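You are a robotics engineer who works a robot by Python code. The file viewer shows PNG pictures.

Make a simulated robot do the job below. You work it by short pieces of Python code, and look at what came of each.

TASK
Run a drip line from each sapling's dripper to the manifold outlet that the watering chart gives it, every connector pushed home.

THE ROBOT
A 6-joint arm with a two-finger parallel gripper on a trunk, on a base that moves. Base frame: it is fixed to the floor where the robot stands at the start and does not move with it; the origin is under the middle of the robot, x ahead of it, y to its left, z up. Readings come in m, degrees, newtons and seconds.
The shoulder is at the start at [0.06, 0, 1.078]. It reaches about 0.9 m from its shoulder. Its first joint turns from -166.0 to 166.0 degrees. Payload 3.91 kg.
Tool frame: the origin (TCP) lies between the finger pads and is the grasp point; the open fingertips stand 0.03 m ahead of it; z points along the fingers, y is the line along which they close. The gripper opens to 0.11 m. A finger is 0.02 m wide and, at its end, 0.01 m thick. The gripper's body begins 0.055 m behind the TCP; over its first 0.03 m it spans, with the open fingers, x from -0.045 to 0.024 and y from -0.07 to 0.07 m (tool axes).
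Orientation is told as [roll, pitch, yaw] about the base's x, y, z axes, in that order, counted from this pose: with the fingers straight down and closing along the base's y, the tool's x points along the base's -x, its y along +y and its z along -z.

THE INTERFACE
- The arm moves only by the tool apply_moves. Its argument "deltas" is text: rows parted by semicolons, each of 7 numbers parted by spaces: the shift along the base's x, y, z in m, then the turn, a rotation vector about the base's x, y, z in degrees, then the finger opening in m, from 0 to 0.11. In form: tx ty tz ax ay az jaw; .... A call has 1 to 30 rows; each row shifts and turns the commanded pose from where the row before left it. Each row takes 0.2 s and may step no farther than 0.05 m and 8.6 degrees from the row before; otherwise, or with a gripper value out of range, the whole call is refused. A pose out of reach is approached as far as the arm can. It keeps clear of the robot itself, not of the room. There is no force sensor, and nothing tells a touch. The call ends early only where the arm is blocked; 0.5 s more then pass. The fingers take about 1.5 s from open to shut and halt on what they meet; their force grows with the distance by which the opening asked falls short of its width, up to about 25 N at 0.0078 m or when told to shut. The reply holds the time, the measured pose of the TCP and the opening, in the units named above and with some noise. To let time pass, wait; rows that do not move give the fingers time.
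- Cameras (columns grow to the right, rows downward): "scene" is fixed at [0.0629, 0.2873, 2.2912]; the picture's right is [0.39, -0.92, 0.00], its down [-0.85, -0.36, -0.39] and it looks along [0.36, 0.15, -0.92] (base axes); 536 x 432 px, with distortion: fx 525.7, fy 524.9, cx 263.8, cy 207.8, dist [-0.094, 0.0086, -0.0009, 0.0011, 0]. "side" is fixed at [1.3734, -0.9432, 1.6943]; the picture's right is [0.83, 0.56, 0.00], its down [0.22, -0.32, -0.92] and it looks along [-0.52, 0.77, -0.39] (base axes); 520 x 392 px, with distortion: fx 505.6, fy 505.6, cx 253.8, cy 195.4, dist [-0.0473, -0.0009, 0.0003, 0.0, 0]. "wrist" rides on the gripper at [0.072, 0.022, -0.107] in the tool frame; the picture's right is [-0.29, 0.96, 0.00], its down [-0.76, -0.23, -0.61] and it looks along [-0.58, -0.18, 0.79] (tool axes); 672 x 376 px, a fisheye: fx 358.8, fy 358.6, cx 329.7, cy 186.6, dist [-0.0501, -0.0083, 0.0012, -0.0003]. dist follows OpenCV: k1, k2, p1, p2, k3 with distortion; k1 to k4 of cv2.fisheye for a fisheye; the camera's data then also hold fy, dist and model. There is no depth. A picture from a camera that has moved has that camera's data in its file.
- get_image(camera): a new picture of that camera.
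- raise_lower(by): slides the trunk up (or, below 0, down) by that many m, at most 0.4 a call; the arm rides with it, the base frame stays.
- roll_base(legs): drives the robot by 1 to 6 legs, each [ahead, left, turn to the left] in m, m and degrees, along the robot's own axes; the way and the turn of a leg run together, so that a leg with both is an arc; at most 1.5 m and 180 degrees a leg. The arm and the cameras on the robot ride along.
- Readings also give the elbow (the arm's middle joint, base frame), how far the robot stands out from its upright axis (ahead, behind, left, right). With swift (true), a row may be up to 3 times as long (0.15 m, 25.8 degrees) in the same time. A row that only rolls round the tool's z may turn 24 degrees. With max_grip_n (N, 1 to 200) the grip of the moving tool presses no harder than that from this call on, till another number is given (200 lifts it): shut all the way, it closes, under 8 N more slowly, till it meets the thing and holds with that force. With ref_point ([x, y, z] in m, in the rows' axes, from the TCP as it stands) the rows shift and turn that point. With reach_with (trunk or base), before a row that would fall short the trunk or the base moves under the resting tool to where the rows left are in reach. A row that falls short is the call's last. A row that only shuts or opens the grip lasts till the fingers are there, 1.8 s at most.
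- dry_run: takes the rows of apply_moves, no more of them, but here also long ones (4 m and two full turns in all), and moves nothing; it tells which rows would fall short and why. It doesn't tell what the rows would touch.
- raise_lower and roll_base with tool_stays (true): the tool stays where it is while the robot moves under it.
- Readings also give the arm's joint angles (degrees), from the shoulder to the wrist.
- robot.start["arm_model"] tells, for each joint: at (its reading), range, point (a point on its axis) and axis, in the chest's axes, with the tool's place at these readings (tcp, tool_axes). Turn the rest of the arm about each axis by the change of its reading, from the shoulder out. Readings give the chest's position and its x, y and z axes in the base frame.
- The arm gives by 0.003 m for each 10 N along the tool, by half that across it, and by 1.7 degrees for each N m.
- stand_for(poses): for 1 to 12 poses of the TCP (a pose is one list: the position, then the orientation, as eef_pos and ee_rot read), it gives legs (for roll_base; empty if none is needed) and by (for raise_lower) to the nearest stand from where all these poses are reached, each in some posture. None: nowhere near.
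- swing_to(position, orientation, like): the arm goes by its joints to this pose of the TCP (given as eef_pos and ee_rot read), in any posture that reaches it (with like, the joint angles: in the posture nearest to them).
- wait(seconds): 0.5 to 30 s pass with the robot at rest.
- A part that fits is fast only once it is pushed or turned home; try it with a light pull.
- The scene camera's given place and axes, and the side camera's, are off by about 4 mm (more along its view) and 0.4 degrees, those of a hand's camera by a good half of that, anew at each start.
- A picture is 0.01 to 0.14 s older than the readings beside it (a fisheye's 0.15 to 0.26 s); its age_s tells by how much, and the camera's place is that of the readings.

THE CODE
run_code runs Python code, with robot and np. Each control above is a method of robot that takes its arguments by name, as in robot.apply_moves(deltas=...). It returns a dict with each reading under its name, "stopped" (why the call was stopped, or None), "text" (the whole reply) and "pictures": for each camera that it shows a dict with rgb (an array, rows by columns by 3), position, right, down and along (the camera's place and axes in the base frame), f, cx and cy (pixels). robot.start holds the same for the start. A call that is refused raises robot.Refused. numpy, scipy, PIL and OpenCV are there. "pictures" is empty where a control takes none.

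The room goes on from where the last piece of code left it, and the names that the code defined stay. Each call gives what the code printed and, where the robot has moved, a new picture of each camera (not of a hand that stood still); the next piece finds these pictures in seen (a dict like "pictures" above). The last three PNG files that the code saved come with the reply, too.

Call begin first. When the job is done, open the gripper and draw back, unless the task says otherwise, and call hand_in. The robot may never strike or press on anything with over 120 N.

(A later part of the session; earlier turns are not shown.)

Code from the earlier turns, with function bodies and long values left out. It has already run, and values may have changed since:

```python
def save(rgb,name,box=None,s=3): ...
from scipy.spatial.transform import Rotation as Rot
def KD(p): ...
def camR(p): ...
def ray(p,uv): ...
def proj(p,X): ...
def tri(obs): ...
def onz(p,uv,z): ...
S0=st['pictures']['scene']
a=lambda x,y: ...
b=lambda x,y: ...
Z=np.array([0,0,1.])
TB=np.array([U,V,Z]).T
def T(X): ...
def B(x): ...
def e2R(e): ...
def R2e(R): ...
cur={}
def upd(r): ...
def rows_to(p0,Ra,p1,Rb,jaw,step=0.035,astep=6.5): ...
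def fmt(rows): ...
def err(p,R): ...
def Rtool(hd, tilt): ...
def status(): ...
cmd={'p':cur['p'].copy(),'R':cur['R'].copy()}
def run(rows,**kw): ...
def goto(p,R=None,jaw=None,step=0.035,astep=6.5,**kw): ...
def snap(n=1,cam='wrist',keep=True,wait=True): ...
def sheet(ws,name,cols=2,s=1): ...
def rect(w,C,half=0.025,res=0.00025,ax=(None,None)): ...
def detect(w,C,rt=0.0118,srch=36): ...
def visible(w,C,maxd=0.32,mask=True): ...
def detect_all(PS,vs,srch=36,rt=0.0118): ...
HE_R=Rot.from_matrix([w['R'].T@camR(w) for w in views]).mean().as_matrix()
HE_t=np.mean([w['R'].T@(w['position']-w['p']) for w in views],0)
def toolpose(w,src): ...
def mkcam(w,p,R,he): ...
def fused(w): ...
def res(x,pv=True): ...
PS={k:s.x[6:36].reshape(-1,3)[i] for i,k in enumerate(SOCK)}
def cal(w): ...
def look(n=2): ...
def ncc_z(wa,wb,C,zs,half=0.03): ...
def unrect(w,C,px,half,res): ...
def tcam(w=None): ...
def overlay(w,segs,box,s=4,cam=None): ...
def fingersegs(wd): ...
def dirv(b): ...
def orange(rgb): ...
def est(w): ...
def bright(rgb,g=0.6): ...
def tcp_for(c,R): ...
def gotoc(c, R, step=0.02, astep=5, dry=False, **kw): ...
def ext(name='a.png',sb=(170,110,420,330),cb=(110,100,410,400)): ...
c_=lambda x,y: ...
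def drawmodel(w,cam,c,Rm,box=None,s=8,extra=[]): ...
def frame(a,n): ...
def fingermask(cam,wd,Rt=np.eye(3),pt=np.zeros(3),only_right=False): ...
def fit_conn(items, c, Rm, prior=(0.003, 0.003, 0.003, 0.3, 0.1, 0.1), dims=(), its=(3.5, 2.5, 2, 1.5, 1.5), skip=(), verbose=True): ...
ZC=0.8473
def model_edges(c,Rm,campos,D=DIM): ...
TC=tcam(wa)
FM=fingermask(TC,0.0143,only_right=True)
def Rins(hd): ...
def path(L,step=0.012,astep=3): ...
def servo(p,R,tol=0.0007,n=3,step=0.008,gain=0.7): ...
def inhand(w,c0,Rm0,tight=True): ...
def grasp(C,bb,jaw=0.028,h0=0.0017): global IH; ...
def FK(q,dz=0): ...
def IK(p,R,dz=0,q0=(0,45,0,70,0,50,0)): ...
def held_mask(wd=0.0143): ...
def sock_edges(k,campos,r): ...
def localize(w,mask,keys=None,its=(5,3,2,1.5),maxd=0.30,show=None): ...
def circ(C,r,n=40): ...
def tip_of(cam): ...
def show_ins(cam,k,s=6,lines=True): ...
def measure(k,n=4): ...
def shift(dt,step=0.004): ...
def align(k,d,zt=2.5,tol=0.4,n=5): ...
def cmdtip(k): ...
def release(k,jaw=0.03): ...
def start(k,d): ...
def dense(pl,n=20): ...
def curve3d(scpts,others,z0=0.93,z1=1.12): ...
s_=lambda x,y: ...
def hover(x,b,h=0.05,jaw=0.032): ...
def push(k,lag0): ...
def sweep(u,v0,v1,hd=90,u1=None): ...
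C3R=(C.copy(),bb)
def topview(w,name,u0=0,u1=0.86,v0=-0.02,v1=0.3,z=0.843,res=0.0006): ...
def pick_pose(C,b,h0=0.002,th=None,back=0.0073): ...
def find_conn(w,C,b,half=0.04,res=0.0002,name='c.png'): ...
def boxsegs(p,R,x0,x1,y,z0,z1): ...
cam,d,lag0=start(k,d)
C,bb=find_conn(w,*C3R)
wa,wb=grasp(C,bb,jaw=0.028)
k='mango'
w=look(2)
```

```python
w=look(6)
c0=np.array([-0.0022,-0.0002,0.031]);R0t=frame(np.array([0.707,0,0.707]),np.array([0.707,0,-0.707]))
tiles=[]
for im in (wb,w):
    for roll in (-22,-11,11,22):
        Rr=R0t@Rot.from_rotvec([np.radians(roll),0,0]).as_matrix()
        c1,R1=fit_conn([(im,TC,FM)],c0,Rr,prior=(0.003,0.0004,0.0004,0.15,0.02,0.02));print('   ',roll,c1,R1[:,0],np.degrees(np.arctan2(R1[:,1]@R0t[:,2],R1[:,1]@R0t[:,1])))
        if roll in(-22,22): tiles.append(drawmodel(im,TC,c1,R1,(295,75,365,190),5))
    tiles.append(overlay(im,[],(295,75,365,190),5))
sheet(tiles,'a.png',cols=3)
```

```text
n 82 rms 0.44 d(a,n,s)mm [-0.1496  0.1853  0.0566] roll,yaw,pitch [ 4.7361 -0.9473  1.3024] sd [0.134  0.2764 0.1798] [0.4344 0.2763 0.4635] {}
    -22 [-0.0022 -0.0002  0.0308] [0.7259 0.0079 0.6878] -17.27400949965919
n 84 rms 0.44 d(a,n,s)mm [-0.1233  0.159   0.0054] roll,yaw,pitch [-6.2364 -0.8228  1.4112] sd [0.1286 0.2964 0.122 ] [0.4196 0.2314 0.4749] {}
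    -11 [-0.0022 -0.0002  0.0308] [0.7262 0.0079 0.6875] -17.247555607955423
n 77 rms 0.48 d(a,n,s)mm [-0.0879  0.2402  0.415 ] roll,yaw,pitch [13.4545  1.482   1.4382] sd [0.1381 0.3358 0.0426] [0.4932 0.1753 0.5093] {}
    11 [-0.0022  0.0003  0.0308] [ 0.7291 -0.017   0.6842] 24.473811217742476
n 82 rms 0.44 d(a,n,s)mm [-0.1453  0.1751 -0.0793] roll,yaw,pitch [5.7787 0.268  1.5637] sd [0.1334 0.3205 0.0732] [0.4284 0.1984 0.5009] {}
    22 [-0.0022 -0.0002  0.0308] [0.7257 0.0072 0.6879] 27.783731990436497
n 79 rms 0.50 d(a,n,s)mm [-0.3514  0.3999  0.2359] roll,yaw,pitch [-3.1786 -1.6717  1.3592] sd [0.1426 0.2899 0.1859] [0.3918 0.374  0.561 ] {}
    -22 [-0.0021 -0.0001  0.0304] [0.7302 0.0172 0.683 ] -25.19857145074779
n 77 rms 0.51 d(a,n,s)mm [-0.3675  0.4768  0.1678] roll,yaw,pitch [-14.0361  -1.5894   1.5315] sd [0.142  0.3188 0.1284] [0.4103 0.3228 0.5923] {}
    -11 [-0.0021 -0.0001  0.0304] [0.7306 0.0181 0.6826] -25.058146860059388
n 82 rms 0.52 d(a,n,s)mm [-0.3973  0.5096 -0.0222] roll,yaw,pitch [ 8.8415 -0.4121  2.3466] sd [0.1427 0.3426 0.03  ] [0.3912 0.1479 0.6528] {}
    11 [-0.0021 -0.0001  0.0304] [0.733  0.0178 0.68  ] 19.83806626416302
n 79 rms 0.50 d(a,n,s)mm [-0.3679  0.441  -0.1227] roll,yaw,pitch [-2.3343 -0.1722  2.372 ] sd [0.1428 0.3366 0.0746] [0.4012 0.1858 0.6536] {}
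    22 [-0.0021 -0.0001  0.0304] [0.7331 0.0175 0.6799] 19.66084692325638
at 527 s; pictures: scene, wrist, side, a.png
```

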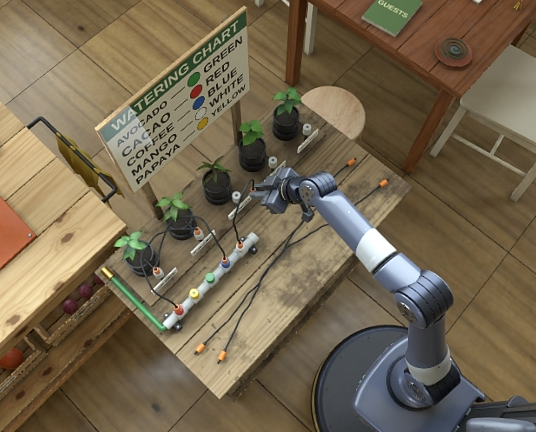

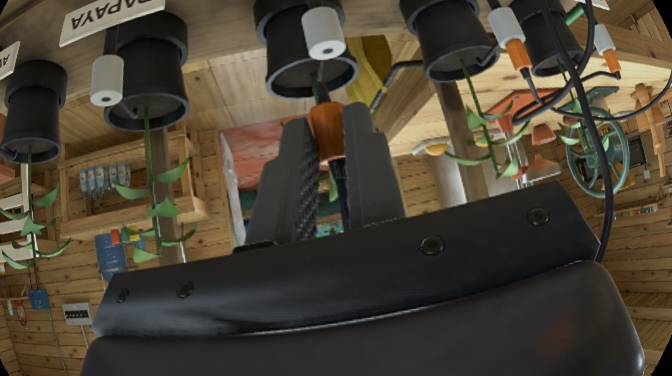

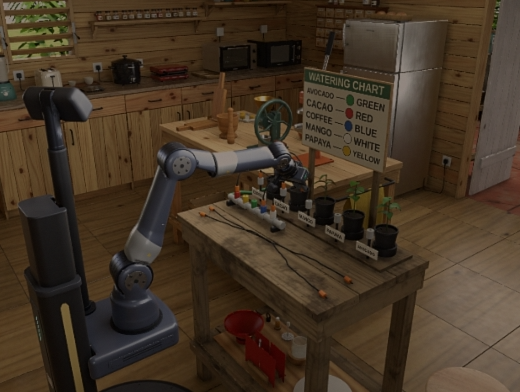

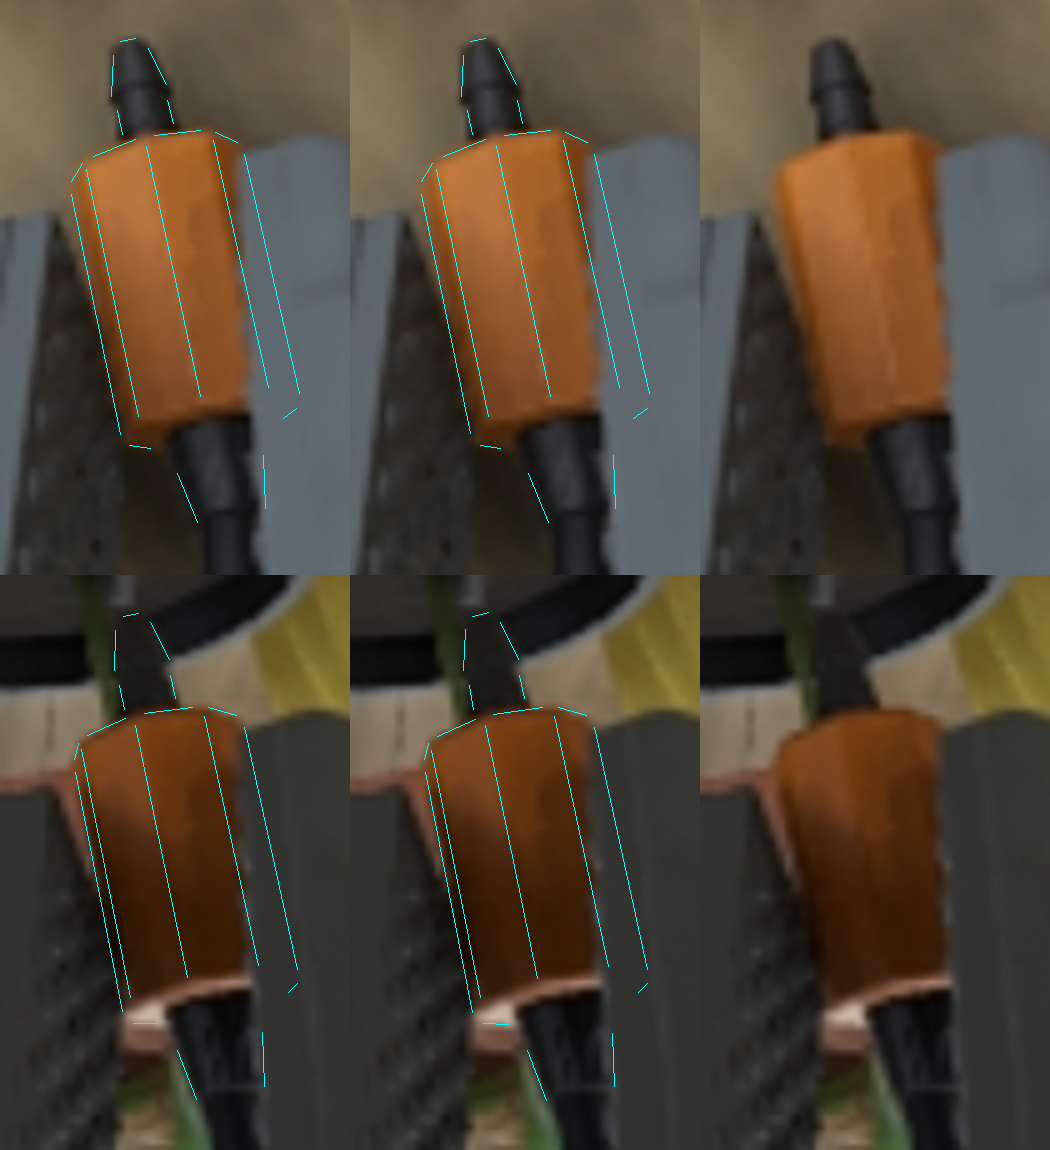

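```python
def inhand_ms(w,c0,Rm0):
    best=None
    import io,contextlib
    for roll in (-22,-11,0,11,22):
        Rr=Rm0@Rot.from_rotvec([np.radians(roll),0,0]).as_matrix();b_=io.StringIO()
        with contextlib.redirect_stdout(b_): c1,R1=fit_conn([(w,TC,FM)],c0,Rr,prior=(0.003,0.00015,0.0006,0.15,0.02,0.006))
        tk=b_.getvalue().split();n=int(tk[1]);rms=float(tk[3]);sc_=n*(1-rms)
        if best is None or sc_>best[0]: best=(sc_,c1,R1,b_.getvalue())
    print(best[3].strip());return best[1],best[2]
c1,R1=inhand_ms(wb,np.array([-0.0022,-0.0002,0.0310]),R0t);print(c1,R1[:,0])
IH={'c':c1,'a':R1[:,0],'R':R1,'w':wb}
gotoc(PS[k]+Z*(0.0244+0.016)-dirv(105)*0.015,Rins(105),step=0.008)
gotoc(PS[k]+Z*(0.0244+0.010),Rins(105),step=0.006)
cam,d=measure(k);inhand(cam,IH['c'],IH['R'])
sheet([show_ins(cam,k,4),show_ins(cam,k,4,lines=False)],'c.png');status()
```

```text
n 83 rms 0.45 d(a,n,s)mm [-0.0598  0.059  -0.0578] roll,yaw,pitch [-5.9732 -0.5049  0.4242] sd [0.0762 0.1428 0.0682] [0.4247 0.1835 0.2918] {}
[-0.0022 -0.0003  0.0309] [0.7136 0.0068 0.7005]
 loc n 107 med 0.21 dp [ 0.1 -0.5  0.2] dr [-0.    0.08 -0.11] r 12.09
tip-socket (u,v,z) mm [ 1.78 -1.39  8.46] axis [-0.004 -0.004 -1.   ] w 0.0143
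n 76 rms 0.47 d(a,n,s)mm [-0.0332  0.0904  0.0513] roll,yaw,pitch [-6.2536  0.4273  0.2558] sd [0.0854 0.1474 0.0849] [0.4307 0.1956 0.2768] {}
t 530.7 tcp(table) [0.4265 0.3096 1.0106] rot [-0.2, -45.3, 85.1] w 0.0143 q [7.4, 38.9, 0.0, 53.8, 20.9, 45.8, -30.3]
at 531 s; pictures: scene, wrist, side, c.png
```

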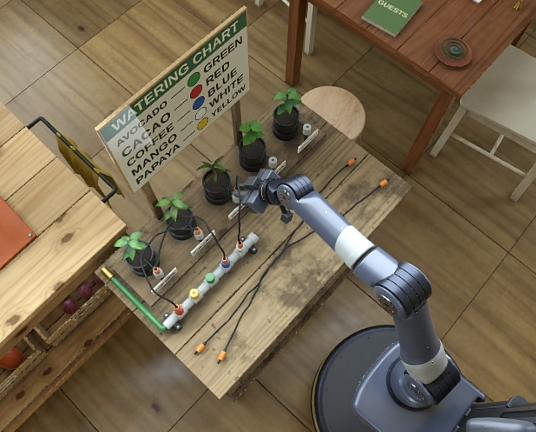

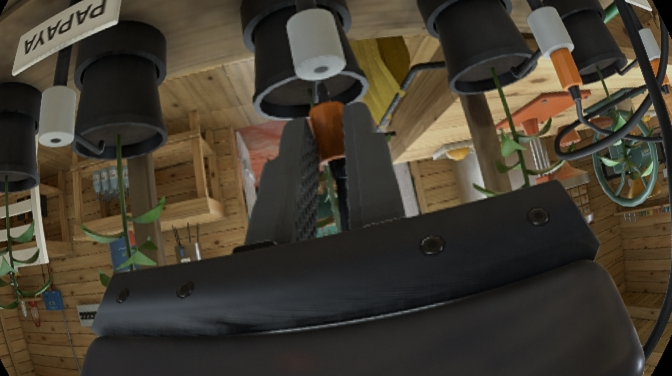

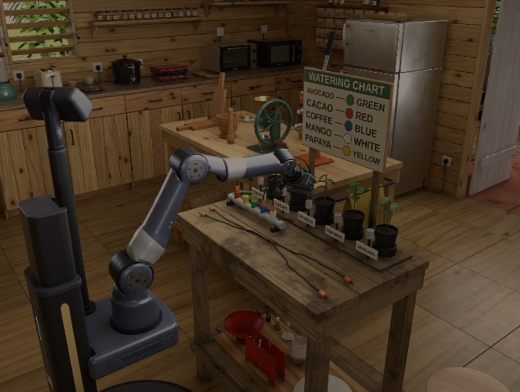

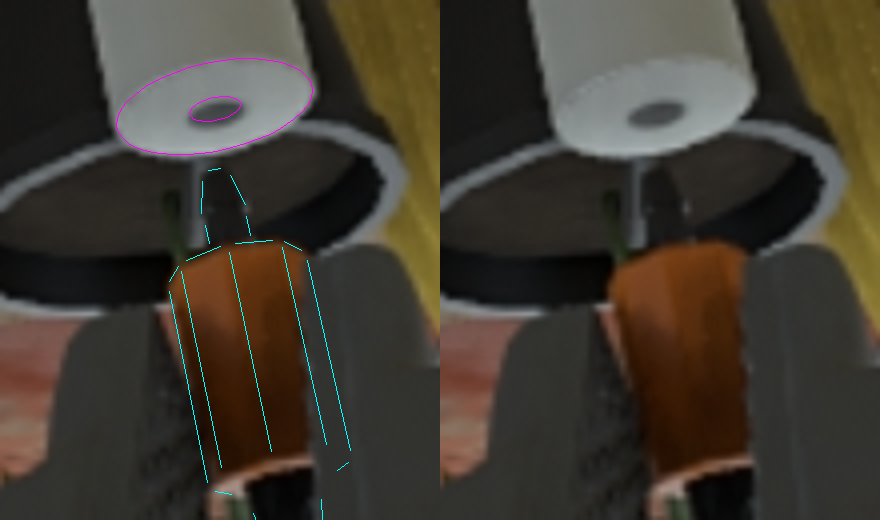

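```python
cam,d,lag0=start(k,d)
if d[2]<-1.3: ok=push(k,lag0)
```

```text
loc n 104 med 0.21 dp [ 0.8 -0.4 -0.2] dr [-0.02  0.08 -0.14] r 12.12
tip-socket (u,v,z) mm [-0.72  0.91  1.44] axis [-0.004 -0.003 -1.   ] w 0.0143
 loc n 106 med 0.24 dp [ 0.4 -0.4  0.4] dr [-0.01  0.07 -0.07] r 12.14
tip-socket (u,v,z) mm [-0.57 -0.14  2.49] axis [-0.004 -0.004 -1.   ] w 0.0143
 loc n 102 med 0.21 dp [ 1.1 -0.   0.3] dr [-0.01  0.07 -0.07] r 12.10
tip-socket (u,v,z) mm [ 0.54 -0.73  2.62] axis [-0.004 -0.002 -1.   ] w 0.0143
 loc n 108 med 0.26 dp [ 0.7 -0.2 -0.3] dr [-0.02  0.1  -0.07] r 12.11
tip-socket (u,v,z) mm [0.11 0.37 2.51] axis [-0.003 -0.004 -1.   ] w 0.0143
 loc n 100 med 0.25 dp [ 1.1  0.4 -0.4] dr [ 0.02  0.1  -0.06] r 12.08
tip-socket (u,v,z) mm [-0.01  0.53 -3.11] axis [-0.005 -0.002 -1.   ] w 0.0143
lag -2.287488813185412 -1.893127318188248
 loc n 99 med 0.28 dp [ 0.5  0.6 -0.3] dr [ 0.03  0.05 -0.05] r 12.06
tip-socket (u,v,z) mm [ 0.07  0.51 -5.74] axis [-0.006 -0.    -1.   ] w 0.0143
    lag 0.8
 loc n 98 med 0.25 dp [ 1.1 -0.6 -0.1] dr [ 0.01  0.11 -0.11] r 12.03
tip-socket (u,v,z) mm [ 0.03  0.53 -6.7 ] axis [-0.005  0.005 -1.   ] w 0.0143
    lag 2.8
 loc n 100 med 0.26 dp [ 0.7 -0.2 -0.2] dr [ 0.01  0.14 -0.1 ] r 12.05
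tip-socket (u,v,z) mm [ 0.01  0.47 -7.57] axis [-0.006  0.007 -1.   ] w 0.0143
    lag 4.9
 loc n 97 med 0.32 dp [0.5 0.1 0.2] dr [ 0.02  0.12 -0.14] r 12.08
tip-socket (u,v,z) mm [ 0.01  0.48 -8.06] axis [-0.007  0.01  -1.   ] w 0.0143
    lag 6.4
 loc n 90 med 0.32 dp [ 0.4 -0.   0.5] dr [ 0.04  0.05 -0.08] r 12.06
tip-socket (u,v,z) mm [ -0.03   0.6  -11.31] axis [-0.006  0.007 -1.   ] w 0.0143
    lag 5.2
 loc n 88 med 0.20 dp [ 0.3 -0.1  0.5] dr [ 0.02  0.14 -0.09] r 12.08
tip-socket (u,v,z) mm [ -0.05   0.65 -12.42] axis [-0.008  0.008 -1.   ] w 0.0143
    lag 6.1
 loc n 83 med 0.32 dp [ 0.  -0.1 -0.5] dr [ 0.02 -0.19 -0.08] r 12.08
tip-socket (u,v,z) mm [ -0.03   0.7  -13.21] axis [-0.     0.013 -1.   ] w 0.0143
    lag 7.3
 loc n 78 med 0.30 dp [0.1 0.1 0.1] dr [ 0.03 -0.2  -0.1 ] r 12.07
tip-socket (u,v,z) mm [ -0.05   0.71 -13.29] axis [ 0.     0.015 -1.   ] w 0.0143
    lag 9.2
 loc n 87 med 0.23 dp [ 0.9  0.2 -0.9] dr [ 0.    0.05 -0.09] r 12.07
tip-socket (u,v,z) mm [  0.02   0.49 -12.42] axis [-0.005 -0.007 -1.   ] w 0.0143
 loc n 80 med 0.25 dp [ 0.2 -0.1 -0.3] dr [ 0.   -0.18 -0.03] r 12.06
tip-socket (u,v,z) mm [ -0.07   0.64 -13.34] axis [-0.001  0.006 -1.   ] w 0.0143
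seated and holds: True
at 549 s; pictures: scene, wrist, side, b.png, c.png
```

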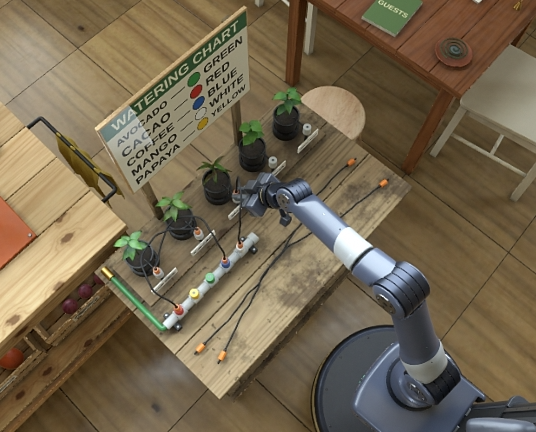

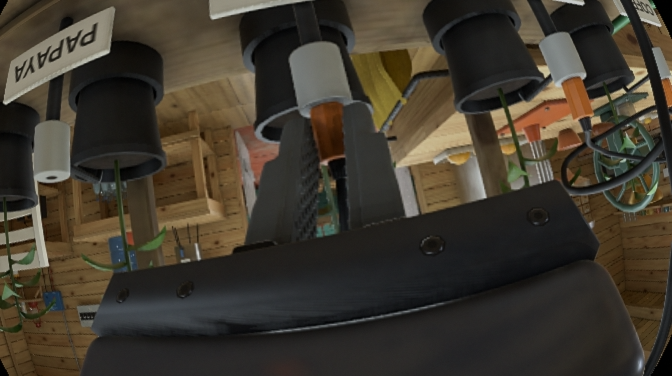

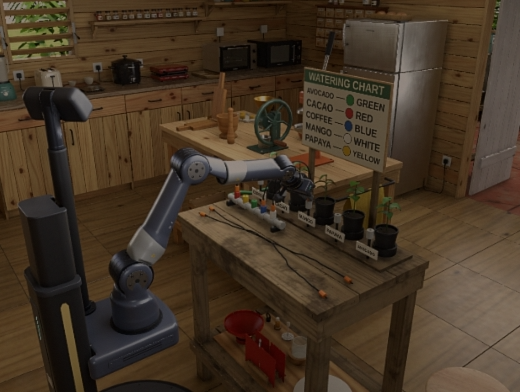

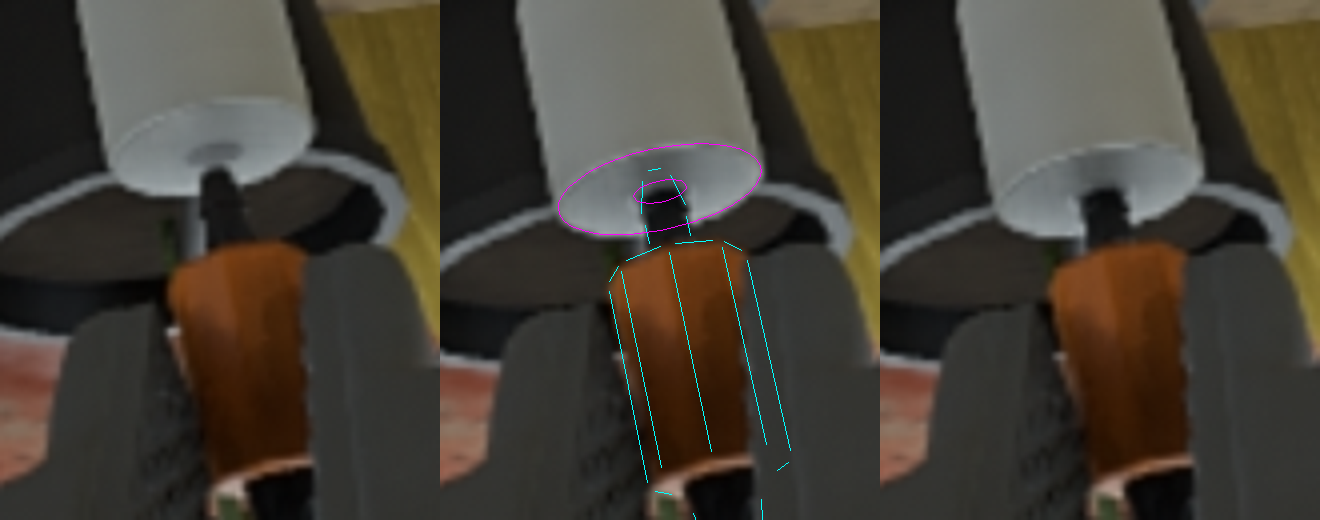

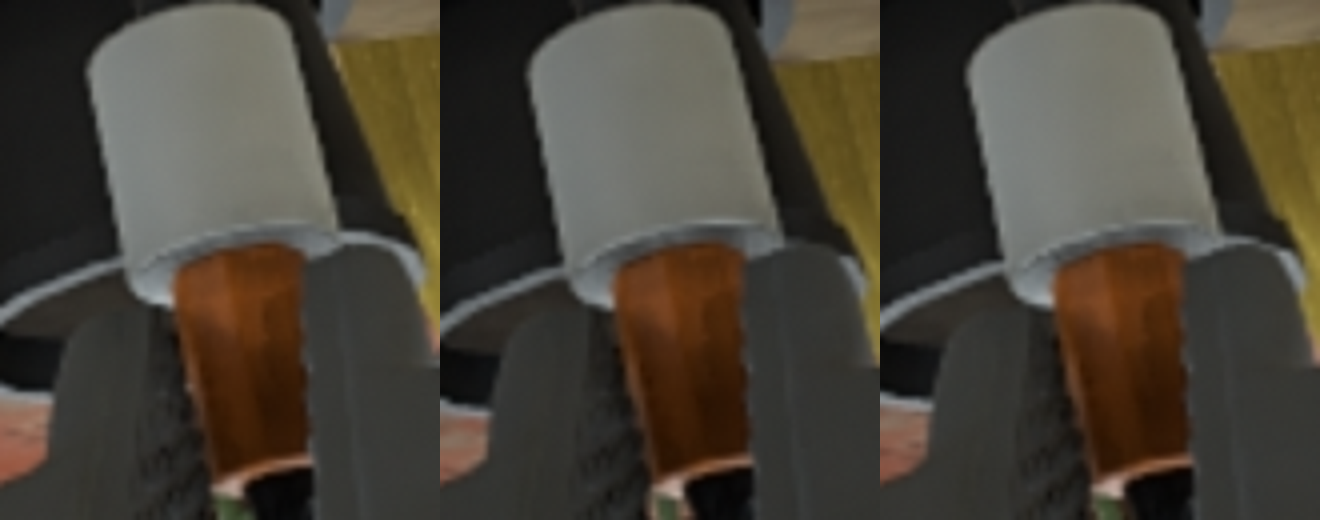

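```python
w=release(k,0.026);save(w['rgb'],'b.png',(240,20,420,200),3)
goto(cmd['p']-dirv(105)*0.08+Z*0.03,step=0.02)
goto(B([0.62,0.02,1.10]),Rtool(90,20),jaw=0.11)
sd,sc=ext(sb=(150,120,400,330))
goto(B([0.33,0.07,1.07]),Rtool(90,-5));w=look(3)
topview(w,'c.png',0.0,0.7,0,0.26)
```

```text
at 559 s; pictures: scene, wrist, side, b.png, a.png, c.png
```

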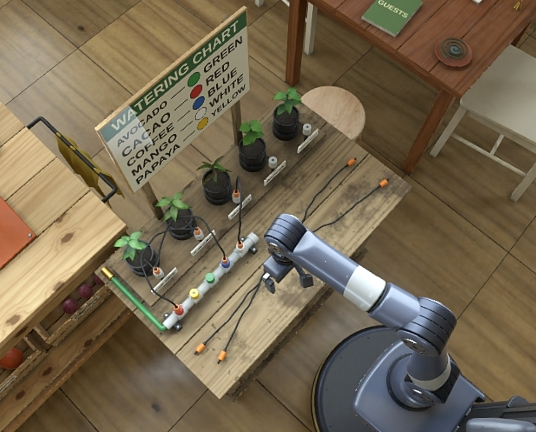

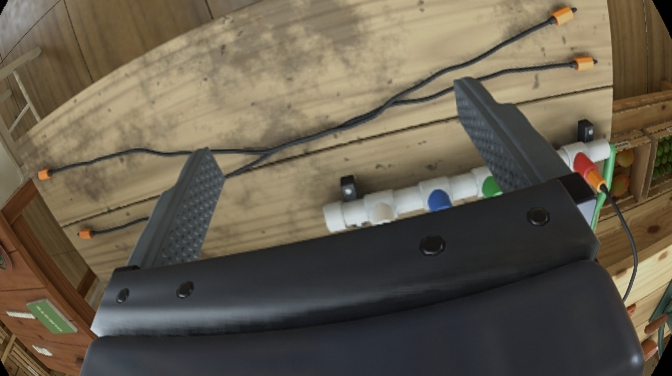

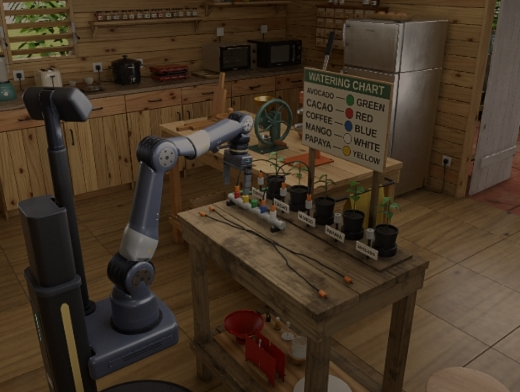

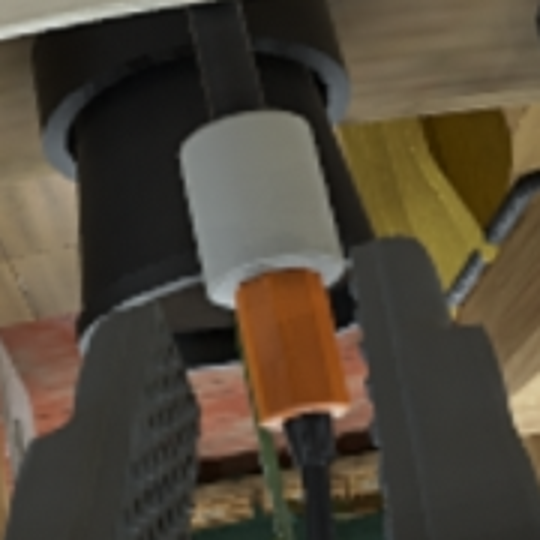

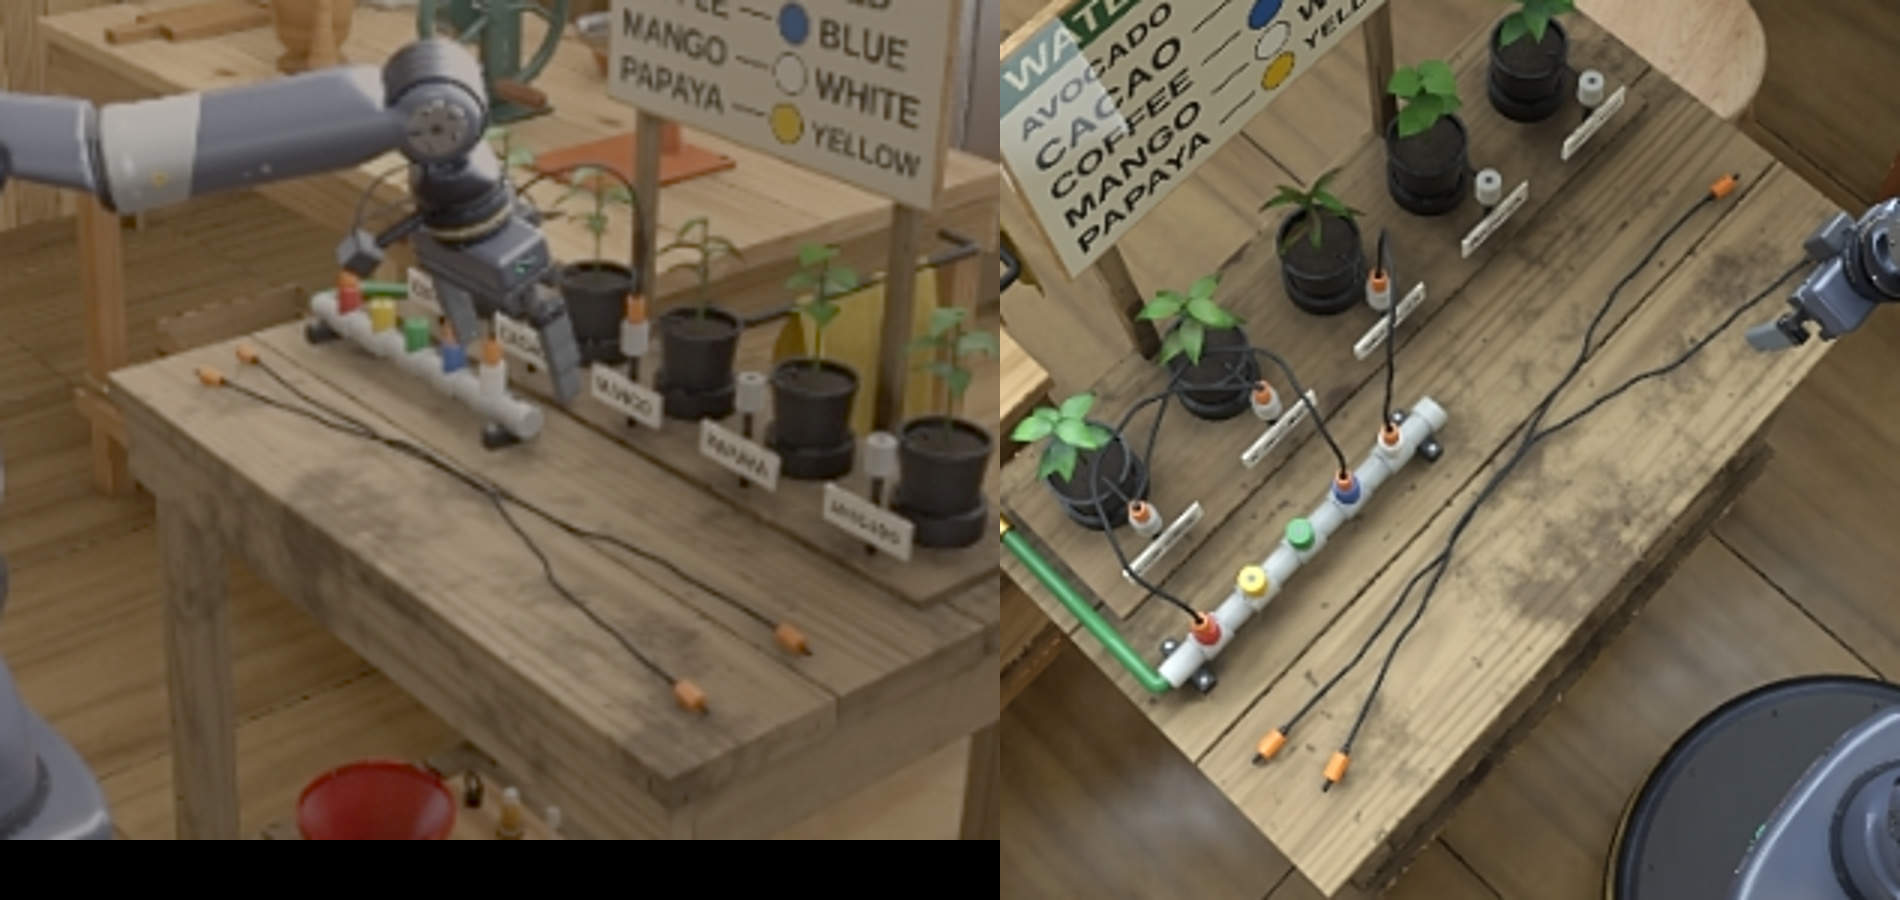

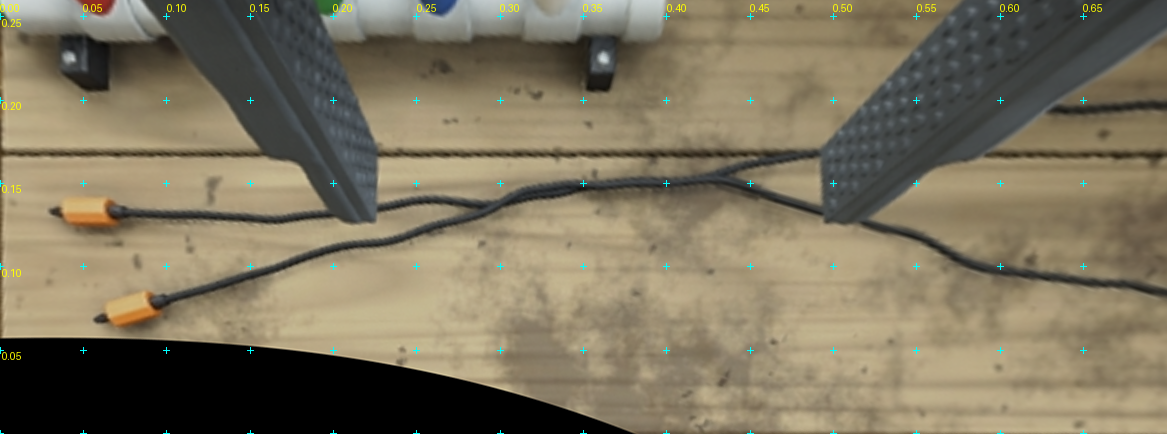

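```python
def resync(n=4):
    # commanded pose is known only up to an offset: average it from small moves
    es=[];rs=[]
    for i in range(n):
        run([[0,0,0.004*(-1)**i,0,0,0,cur['jaw']]]);w=snap(1,keep=False)
        Rc=camR(w)@HE_R.T;es.append((w['position']-Rc@HE_t+w['p'])/2-cmd['p']);rs.append(Rot.from_matrix(w['R']@cmd['R'].T).as_rotvec())
    e=np.mean(es,0);cmd['p']=cmd['p']+e;cmd['R']=Rot.from_rotvec(np.mean(rs,0)).as_matrix()@cmd['R'];print('resync',e@TB*1000)
goto(B([0.62,0.07,1.02]),Rtool(130,-10),jaw=0.032)
r=upd(robot.raise_lower(by=0.08));cmd['p']=cmd['p']+Z*0.08;resync()
def grasp(C,bb,jaw=0.028,h0=0.0017):
    global IH
    p,R=pick_pose(C,bb,h0=h0)
    goto(p+Z*0.025,R,jaw=jaw,step=0.015)
    w=look(2);C,bb=find_conn(w,C,bb);p,R=pick_pose(C,bb,h0=h0)
    w=servo(p+Z*0.005,R,n=2);pe,Re=est(w)
    goto(cmd['p']-Z*0.005+0.5*(p+Z*0.005-pe),step=0.005);wa=look(3);pe,Re=est(wa)
    print('at grasp',(pe-p)@TB*1000)
    cur['jaw']=0;run([[0,0,0,0,0,0,0]]);wb=look(4);print('width',cur['w'])
    assert 0.0132<cur['w']<0.016
    pe2,Re2=est(wb);pe=(pe+pe2)/2
    c0=Re.T@(C-pe-dirv(bb)*0.0012);a0=Re.T@dirv(bb);c0[1]=-0.0002;a0[1]=0;n0=Re.T@Z;n0[1]=0
    Rm0=frame(a0,n0);print('prior',c0,Rm0[:,0])
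    c1,R1=inhand_ms(wb,c0,Rm0)
    IH={'c':c1,'a':R1[:,0],'R':R1,'w':wb};print('in hand',c1,R1[:,0])
    sheet([overlay(wa,[],(285,70,375,195),4),drawmodel(wb,TC,c1,R1,(285,70,375,195),4)],'b.png')
    return wa,wb
x=T(onz(S0,(383.5,183),ZC));print(x)
C,bb=hover(x,0);status()
```

```text
resync [ 3.1997 -0.2448 -3.3225]
[0.7833 0.0683 0.8473]
conn [0.7813 0.07   0.8473] head -8.5 width 16.7 len 27.3
t 570.3 tcp(table) [0.762  0.0686 0.9217] rot [0.3, 44.8, 160.1] w 0.0318 q [27.1, 41.3, 0.0, 81.0, -55.4, 50.5, -81.6]
at 570 s; pictures: scene, wrist, side, c.png
```

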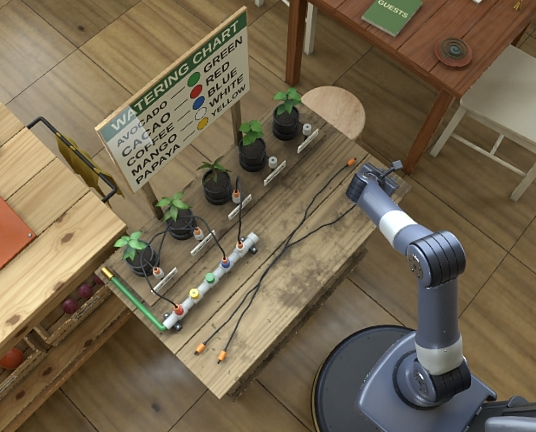

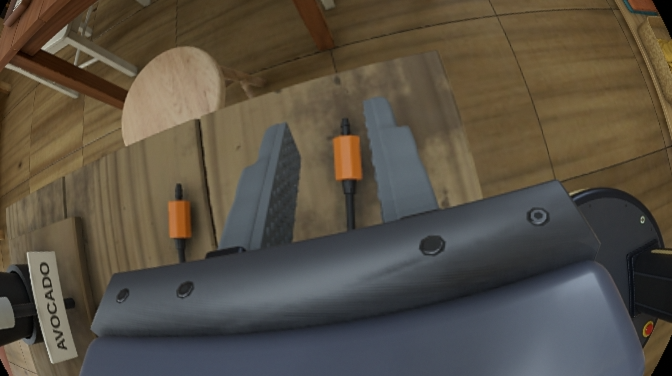

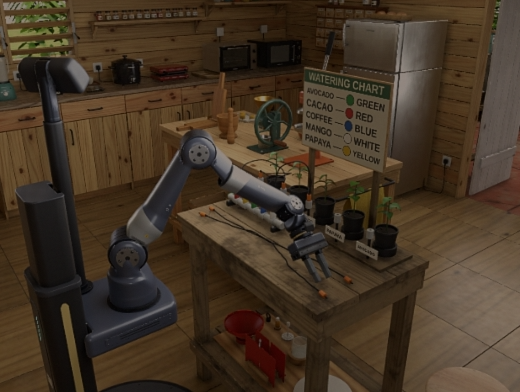

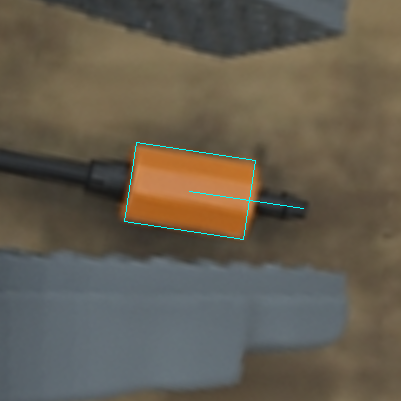

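```python
wa,wb=grasp(C,bb,jaw=0.028)
k='avocado'
ok=path([([0.785,0.065,0.89],172,-45),([0.79,0.07,0.97],150,-5),([0.765,0.18,1.0],115,30),([0.725,0.29,1.0],95,45)],0.012,4)
gotoc(PS[k]+Z*(0.0244+0.010),Rins(93),step=0.008)
cam,d=measure(k);inhand(cam,IH['c'],IH['R'])
sheet([show_ins(cam,k,4),show_ins(cam,k,4,lines=False)],'c.png');sd,sc=ext(sb=(150,120,400,330));status()
```

```text
conn [0.7804 0.0709 0.8473] head -8.5 width 16.5 len 27.9
servo err [-0.3345  0.8774  0.7073] [ 0.0204 -0.0501  0.1287]
at grasp [ 0.4358 -0.2003 -0.9115]
width 0.0141
prior [-0.002  -0.0002  0.03  ] [0.7065 0.     0.7077]
n 82 rms 0.38 d(a,n,s)mm [ 1.2199 -0.0549 -0.0343] roll,yaw,pitch [-22.5494  -1.1561   0.4856] sd [0.0873 0.1438 0.1052] [0.479  0.2786 0.2632] {}
in hand [-0.0012 -0.0002  0.0309] [0.7191 0.0121 0.6948]
 loc n 78 med 0.21 dp [-0.1 -0.  -0.3] dr [ 0.   -0.02  0.05] r 12.06
tip-socket (u,v,z) mm [-0.41 -0.73  9.59] axis [ 0.004  0.001 -1.   ] w 0.014
n 77 rms 0.39 d(a,n,s)mm [ 0.0251 -0.0175  0.0493] roll,yaw,pitch [ 1.0908 -0.0137  0.2898] sd [0.1133 0.1425 0.2162] [0.4597 0.3288 0.2365] {}
t 589.0 tcp(table) [0.7189 0.3089 1.0113] rot [-1.4, -46.0, 73.6] w 0.014 q [32.2, 55.5, 0.0, 38.6, 31.1, 49.0, -46.9]
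at 591 s; pictures: scene, wrist, side, b.png, c.png, a.png
```

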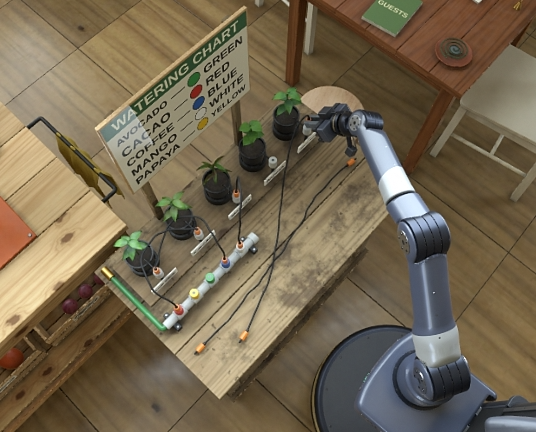

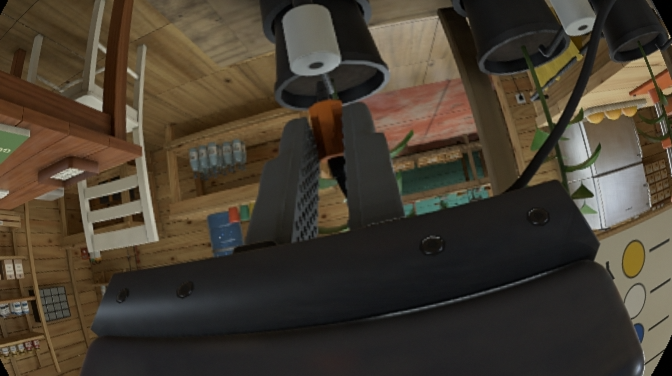

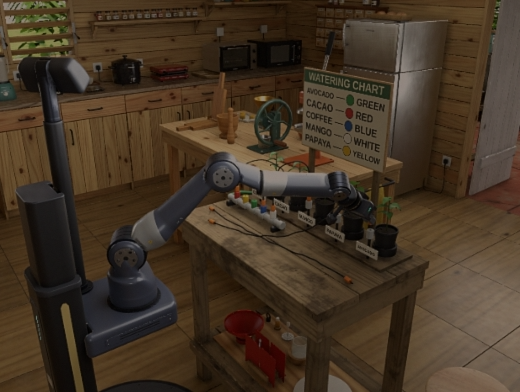

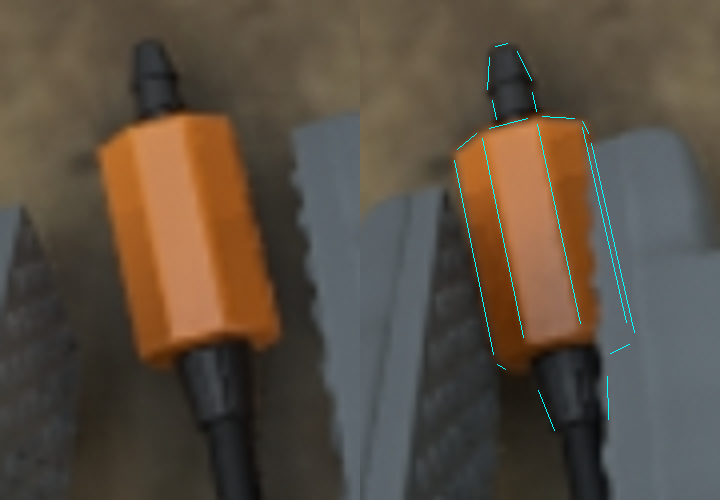

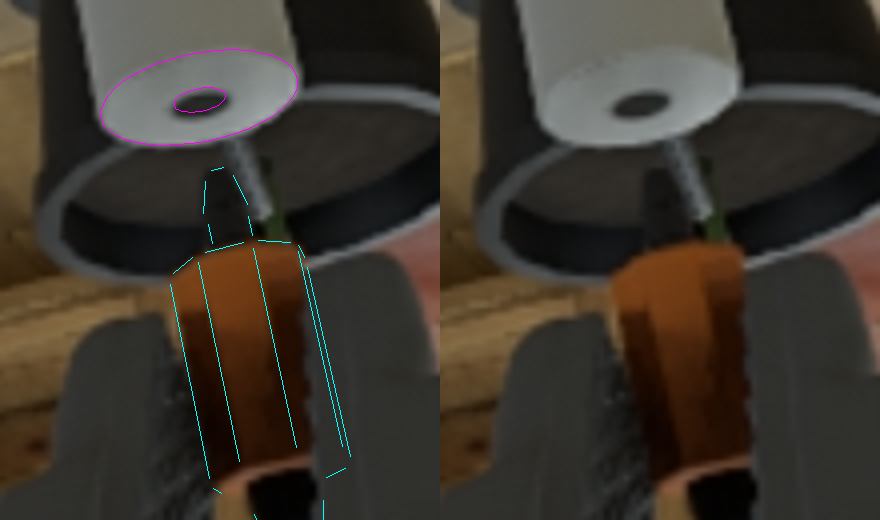

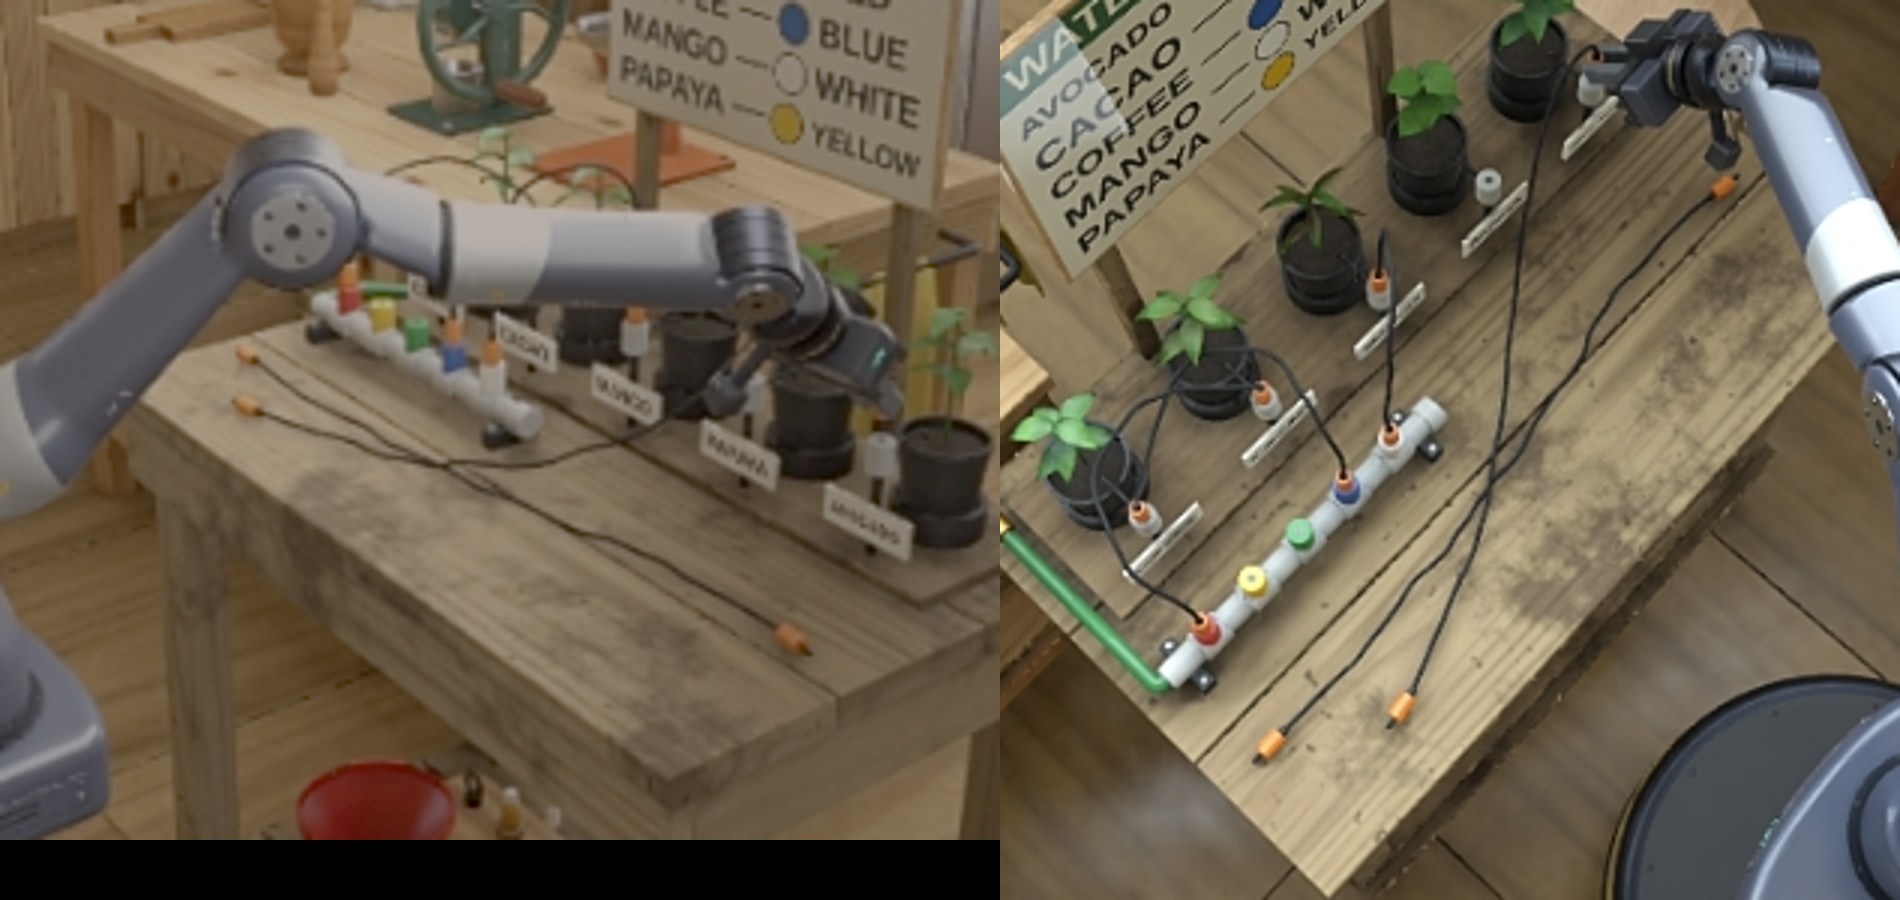

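```python
cam,d,lag0=start(k,d)
if d[2]<-1.3: ok=push(k,lag0)
```

```text
loc n 69 med 0.30 dp [-0.  -0.6 -0.8] dr [ 0.   -0.01  0.03] r 11.93
tip-socket (u,v,z) mm [0.13 0.15 2.38] axis [ 0.003  0.002 -1.   ] w 0.014
 loc n 74 med 0.31 dp [-0.3  0.  -0.6] dr [ 0.01 -0.01 -0.  ] r 11.91
tip-socket (u,v,z) mm [ 0.41 -0.56 -2.52] axis [ 0.002  0.001 -1.   ] w 0.014
lag -0.5296570291736247 0.4471373601880879
 loc n 68 med 0.25 dp [ 0.5 -0.5  0.2] dr [0.01 0.04 0.03] r 11.97
tip-socket (u,v,z) mm [-0.15 -0.11 -4.27] axis [ 0.003  0.004 -1.   ] w 0.014
    lag 2.2
 loc n 65 med 0.31 dp [ 0.7  0.2 -0. ] dr [ 0.03 -0.01 -0.01] r 11.96
tip-socket (u,v,z) mm [-0.14  0.07 -6.57] axis [ 0.004  0.009 -1.   ] w 0.014
    lag 2.9
 loc n 63 med 0.31 dp [ 0.4 -0.2 -0. ] dr [ 0.02 -0.02  0.03] r 12.01
tip-socket (u,v,z) mm [-0.13 -0.01 -7.27] axis [ 0.004  0.013 -1.   ] w 0.014
    lag 5.2
 loc n 68 med 0.33 dp [ 0.2 -0.2  0.7] dr [0.03 0.05 0.01] r 12.00
tip-socket (u,v,z) mm [-0.15  0.24 -8.23] axis [ 0.003  0.016 -1.   ] w 0.014
    lag 6.3
 loc n 65 med 0.30 dp [ 0.2 -0.4  1.3] dr [ 0.03 -0.02  0.08] r 12.02
tip-socket (u,v,z) mm [-0.13  0.15 -8.51] axis [ 0.005  0.017 -1.   ] w 0.014
    lag 8.0
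 loc n 61 med 0.26 dp [ 0.6 -0.5  1. ] dr [0.02 0.08 0.04] r 12.05
tip-socket (u,v,z) mm [ -0.03   0.32 -12.13] axis [ 0.004  0.013 -1.   ] w 0.014
    lag 6.4
 loc n 60 med 0.29 dp [ 0.8 -0.5  0.6] dr [0.02 0.06 0.01] r 11.95
tip-socket (u,v,z) mm [ -0.21   0.55 -12.66] axis [ 0.006  0.016 -1.   ] w 0.014
    lag 7.8
 loc n 59 med 0.26 dp [0.4 0.1 1.3] dr [0.02 0.02 0.03] r 12.04
tip-socket (u,v,z) mm [ -0.09   0.51 -12.71] axis [ 0.006  0.018 -1.   ] w 0.014
    lag 9.8
 loc n 60 med 0.17 dp [-0.1 -0.4 -1. ] dr [-0.   -0.02  0.05] r 12.02
tip-socket (u,v,z) mm [ -0.05   0.48 -12.41] axis [ 0.002 -0.002 -1.   ] w 0.014
 loc n 59 med 0.28 dp [-0.3 -0.2  0.6] dr [0.02 0.05 0.04] r 12.03
tip-socket (u,v,z) mm [ -0.1    0.54 -12.72] axis [ 0.003  0.011 -1.   ] w 0.014
seated and holds: True
at 610 s; pictures: scene, wrist, side, b.png, c.png
```

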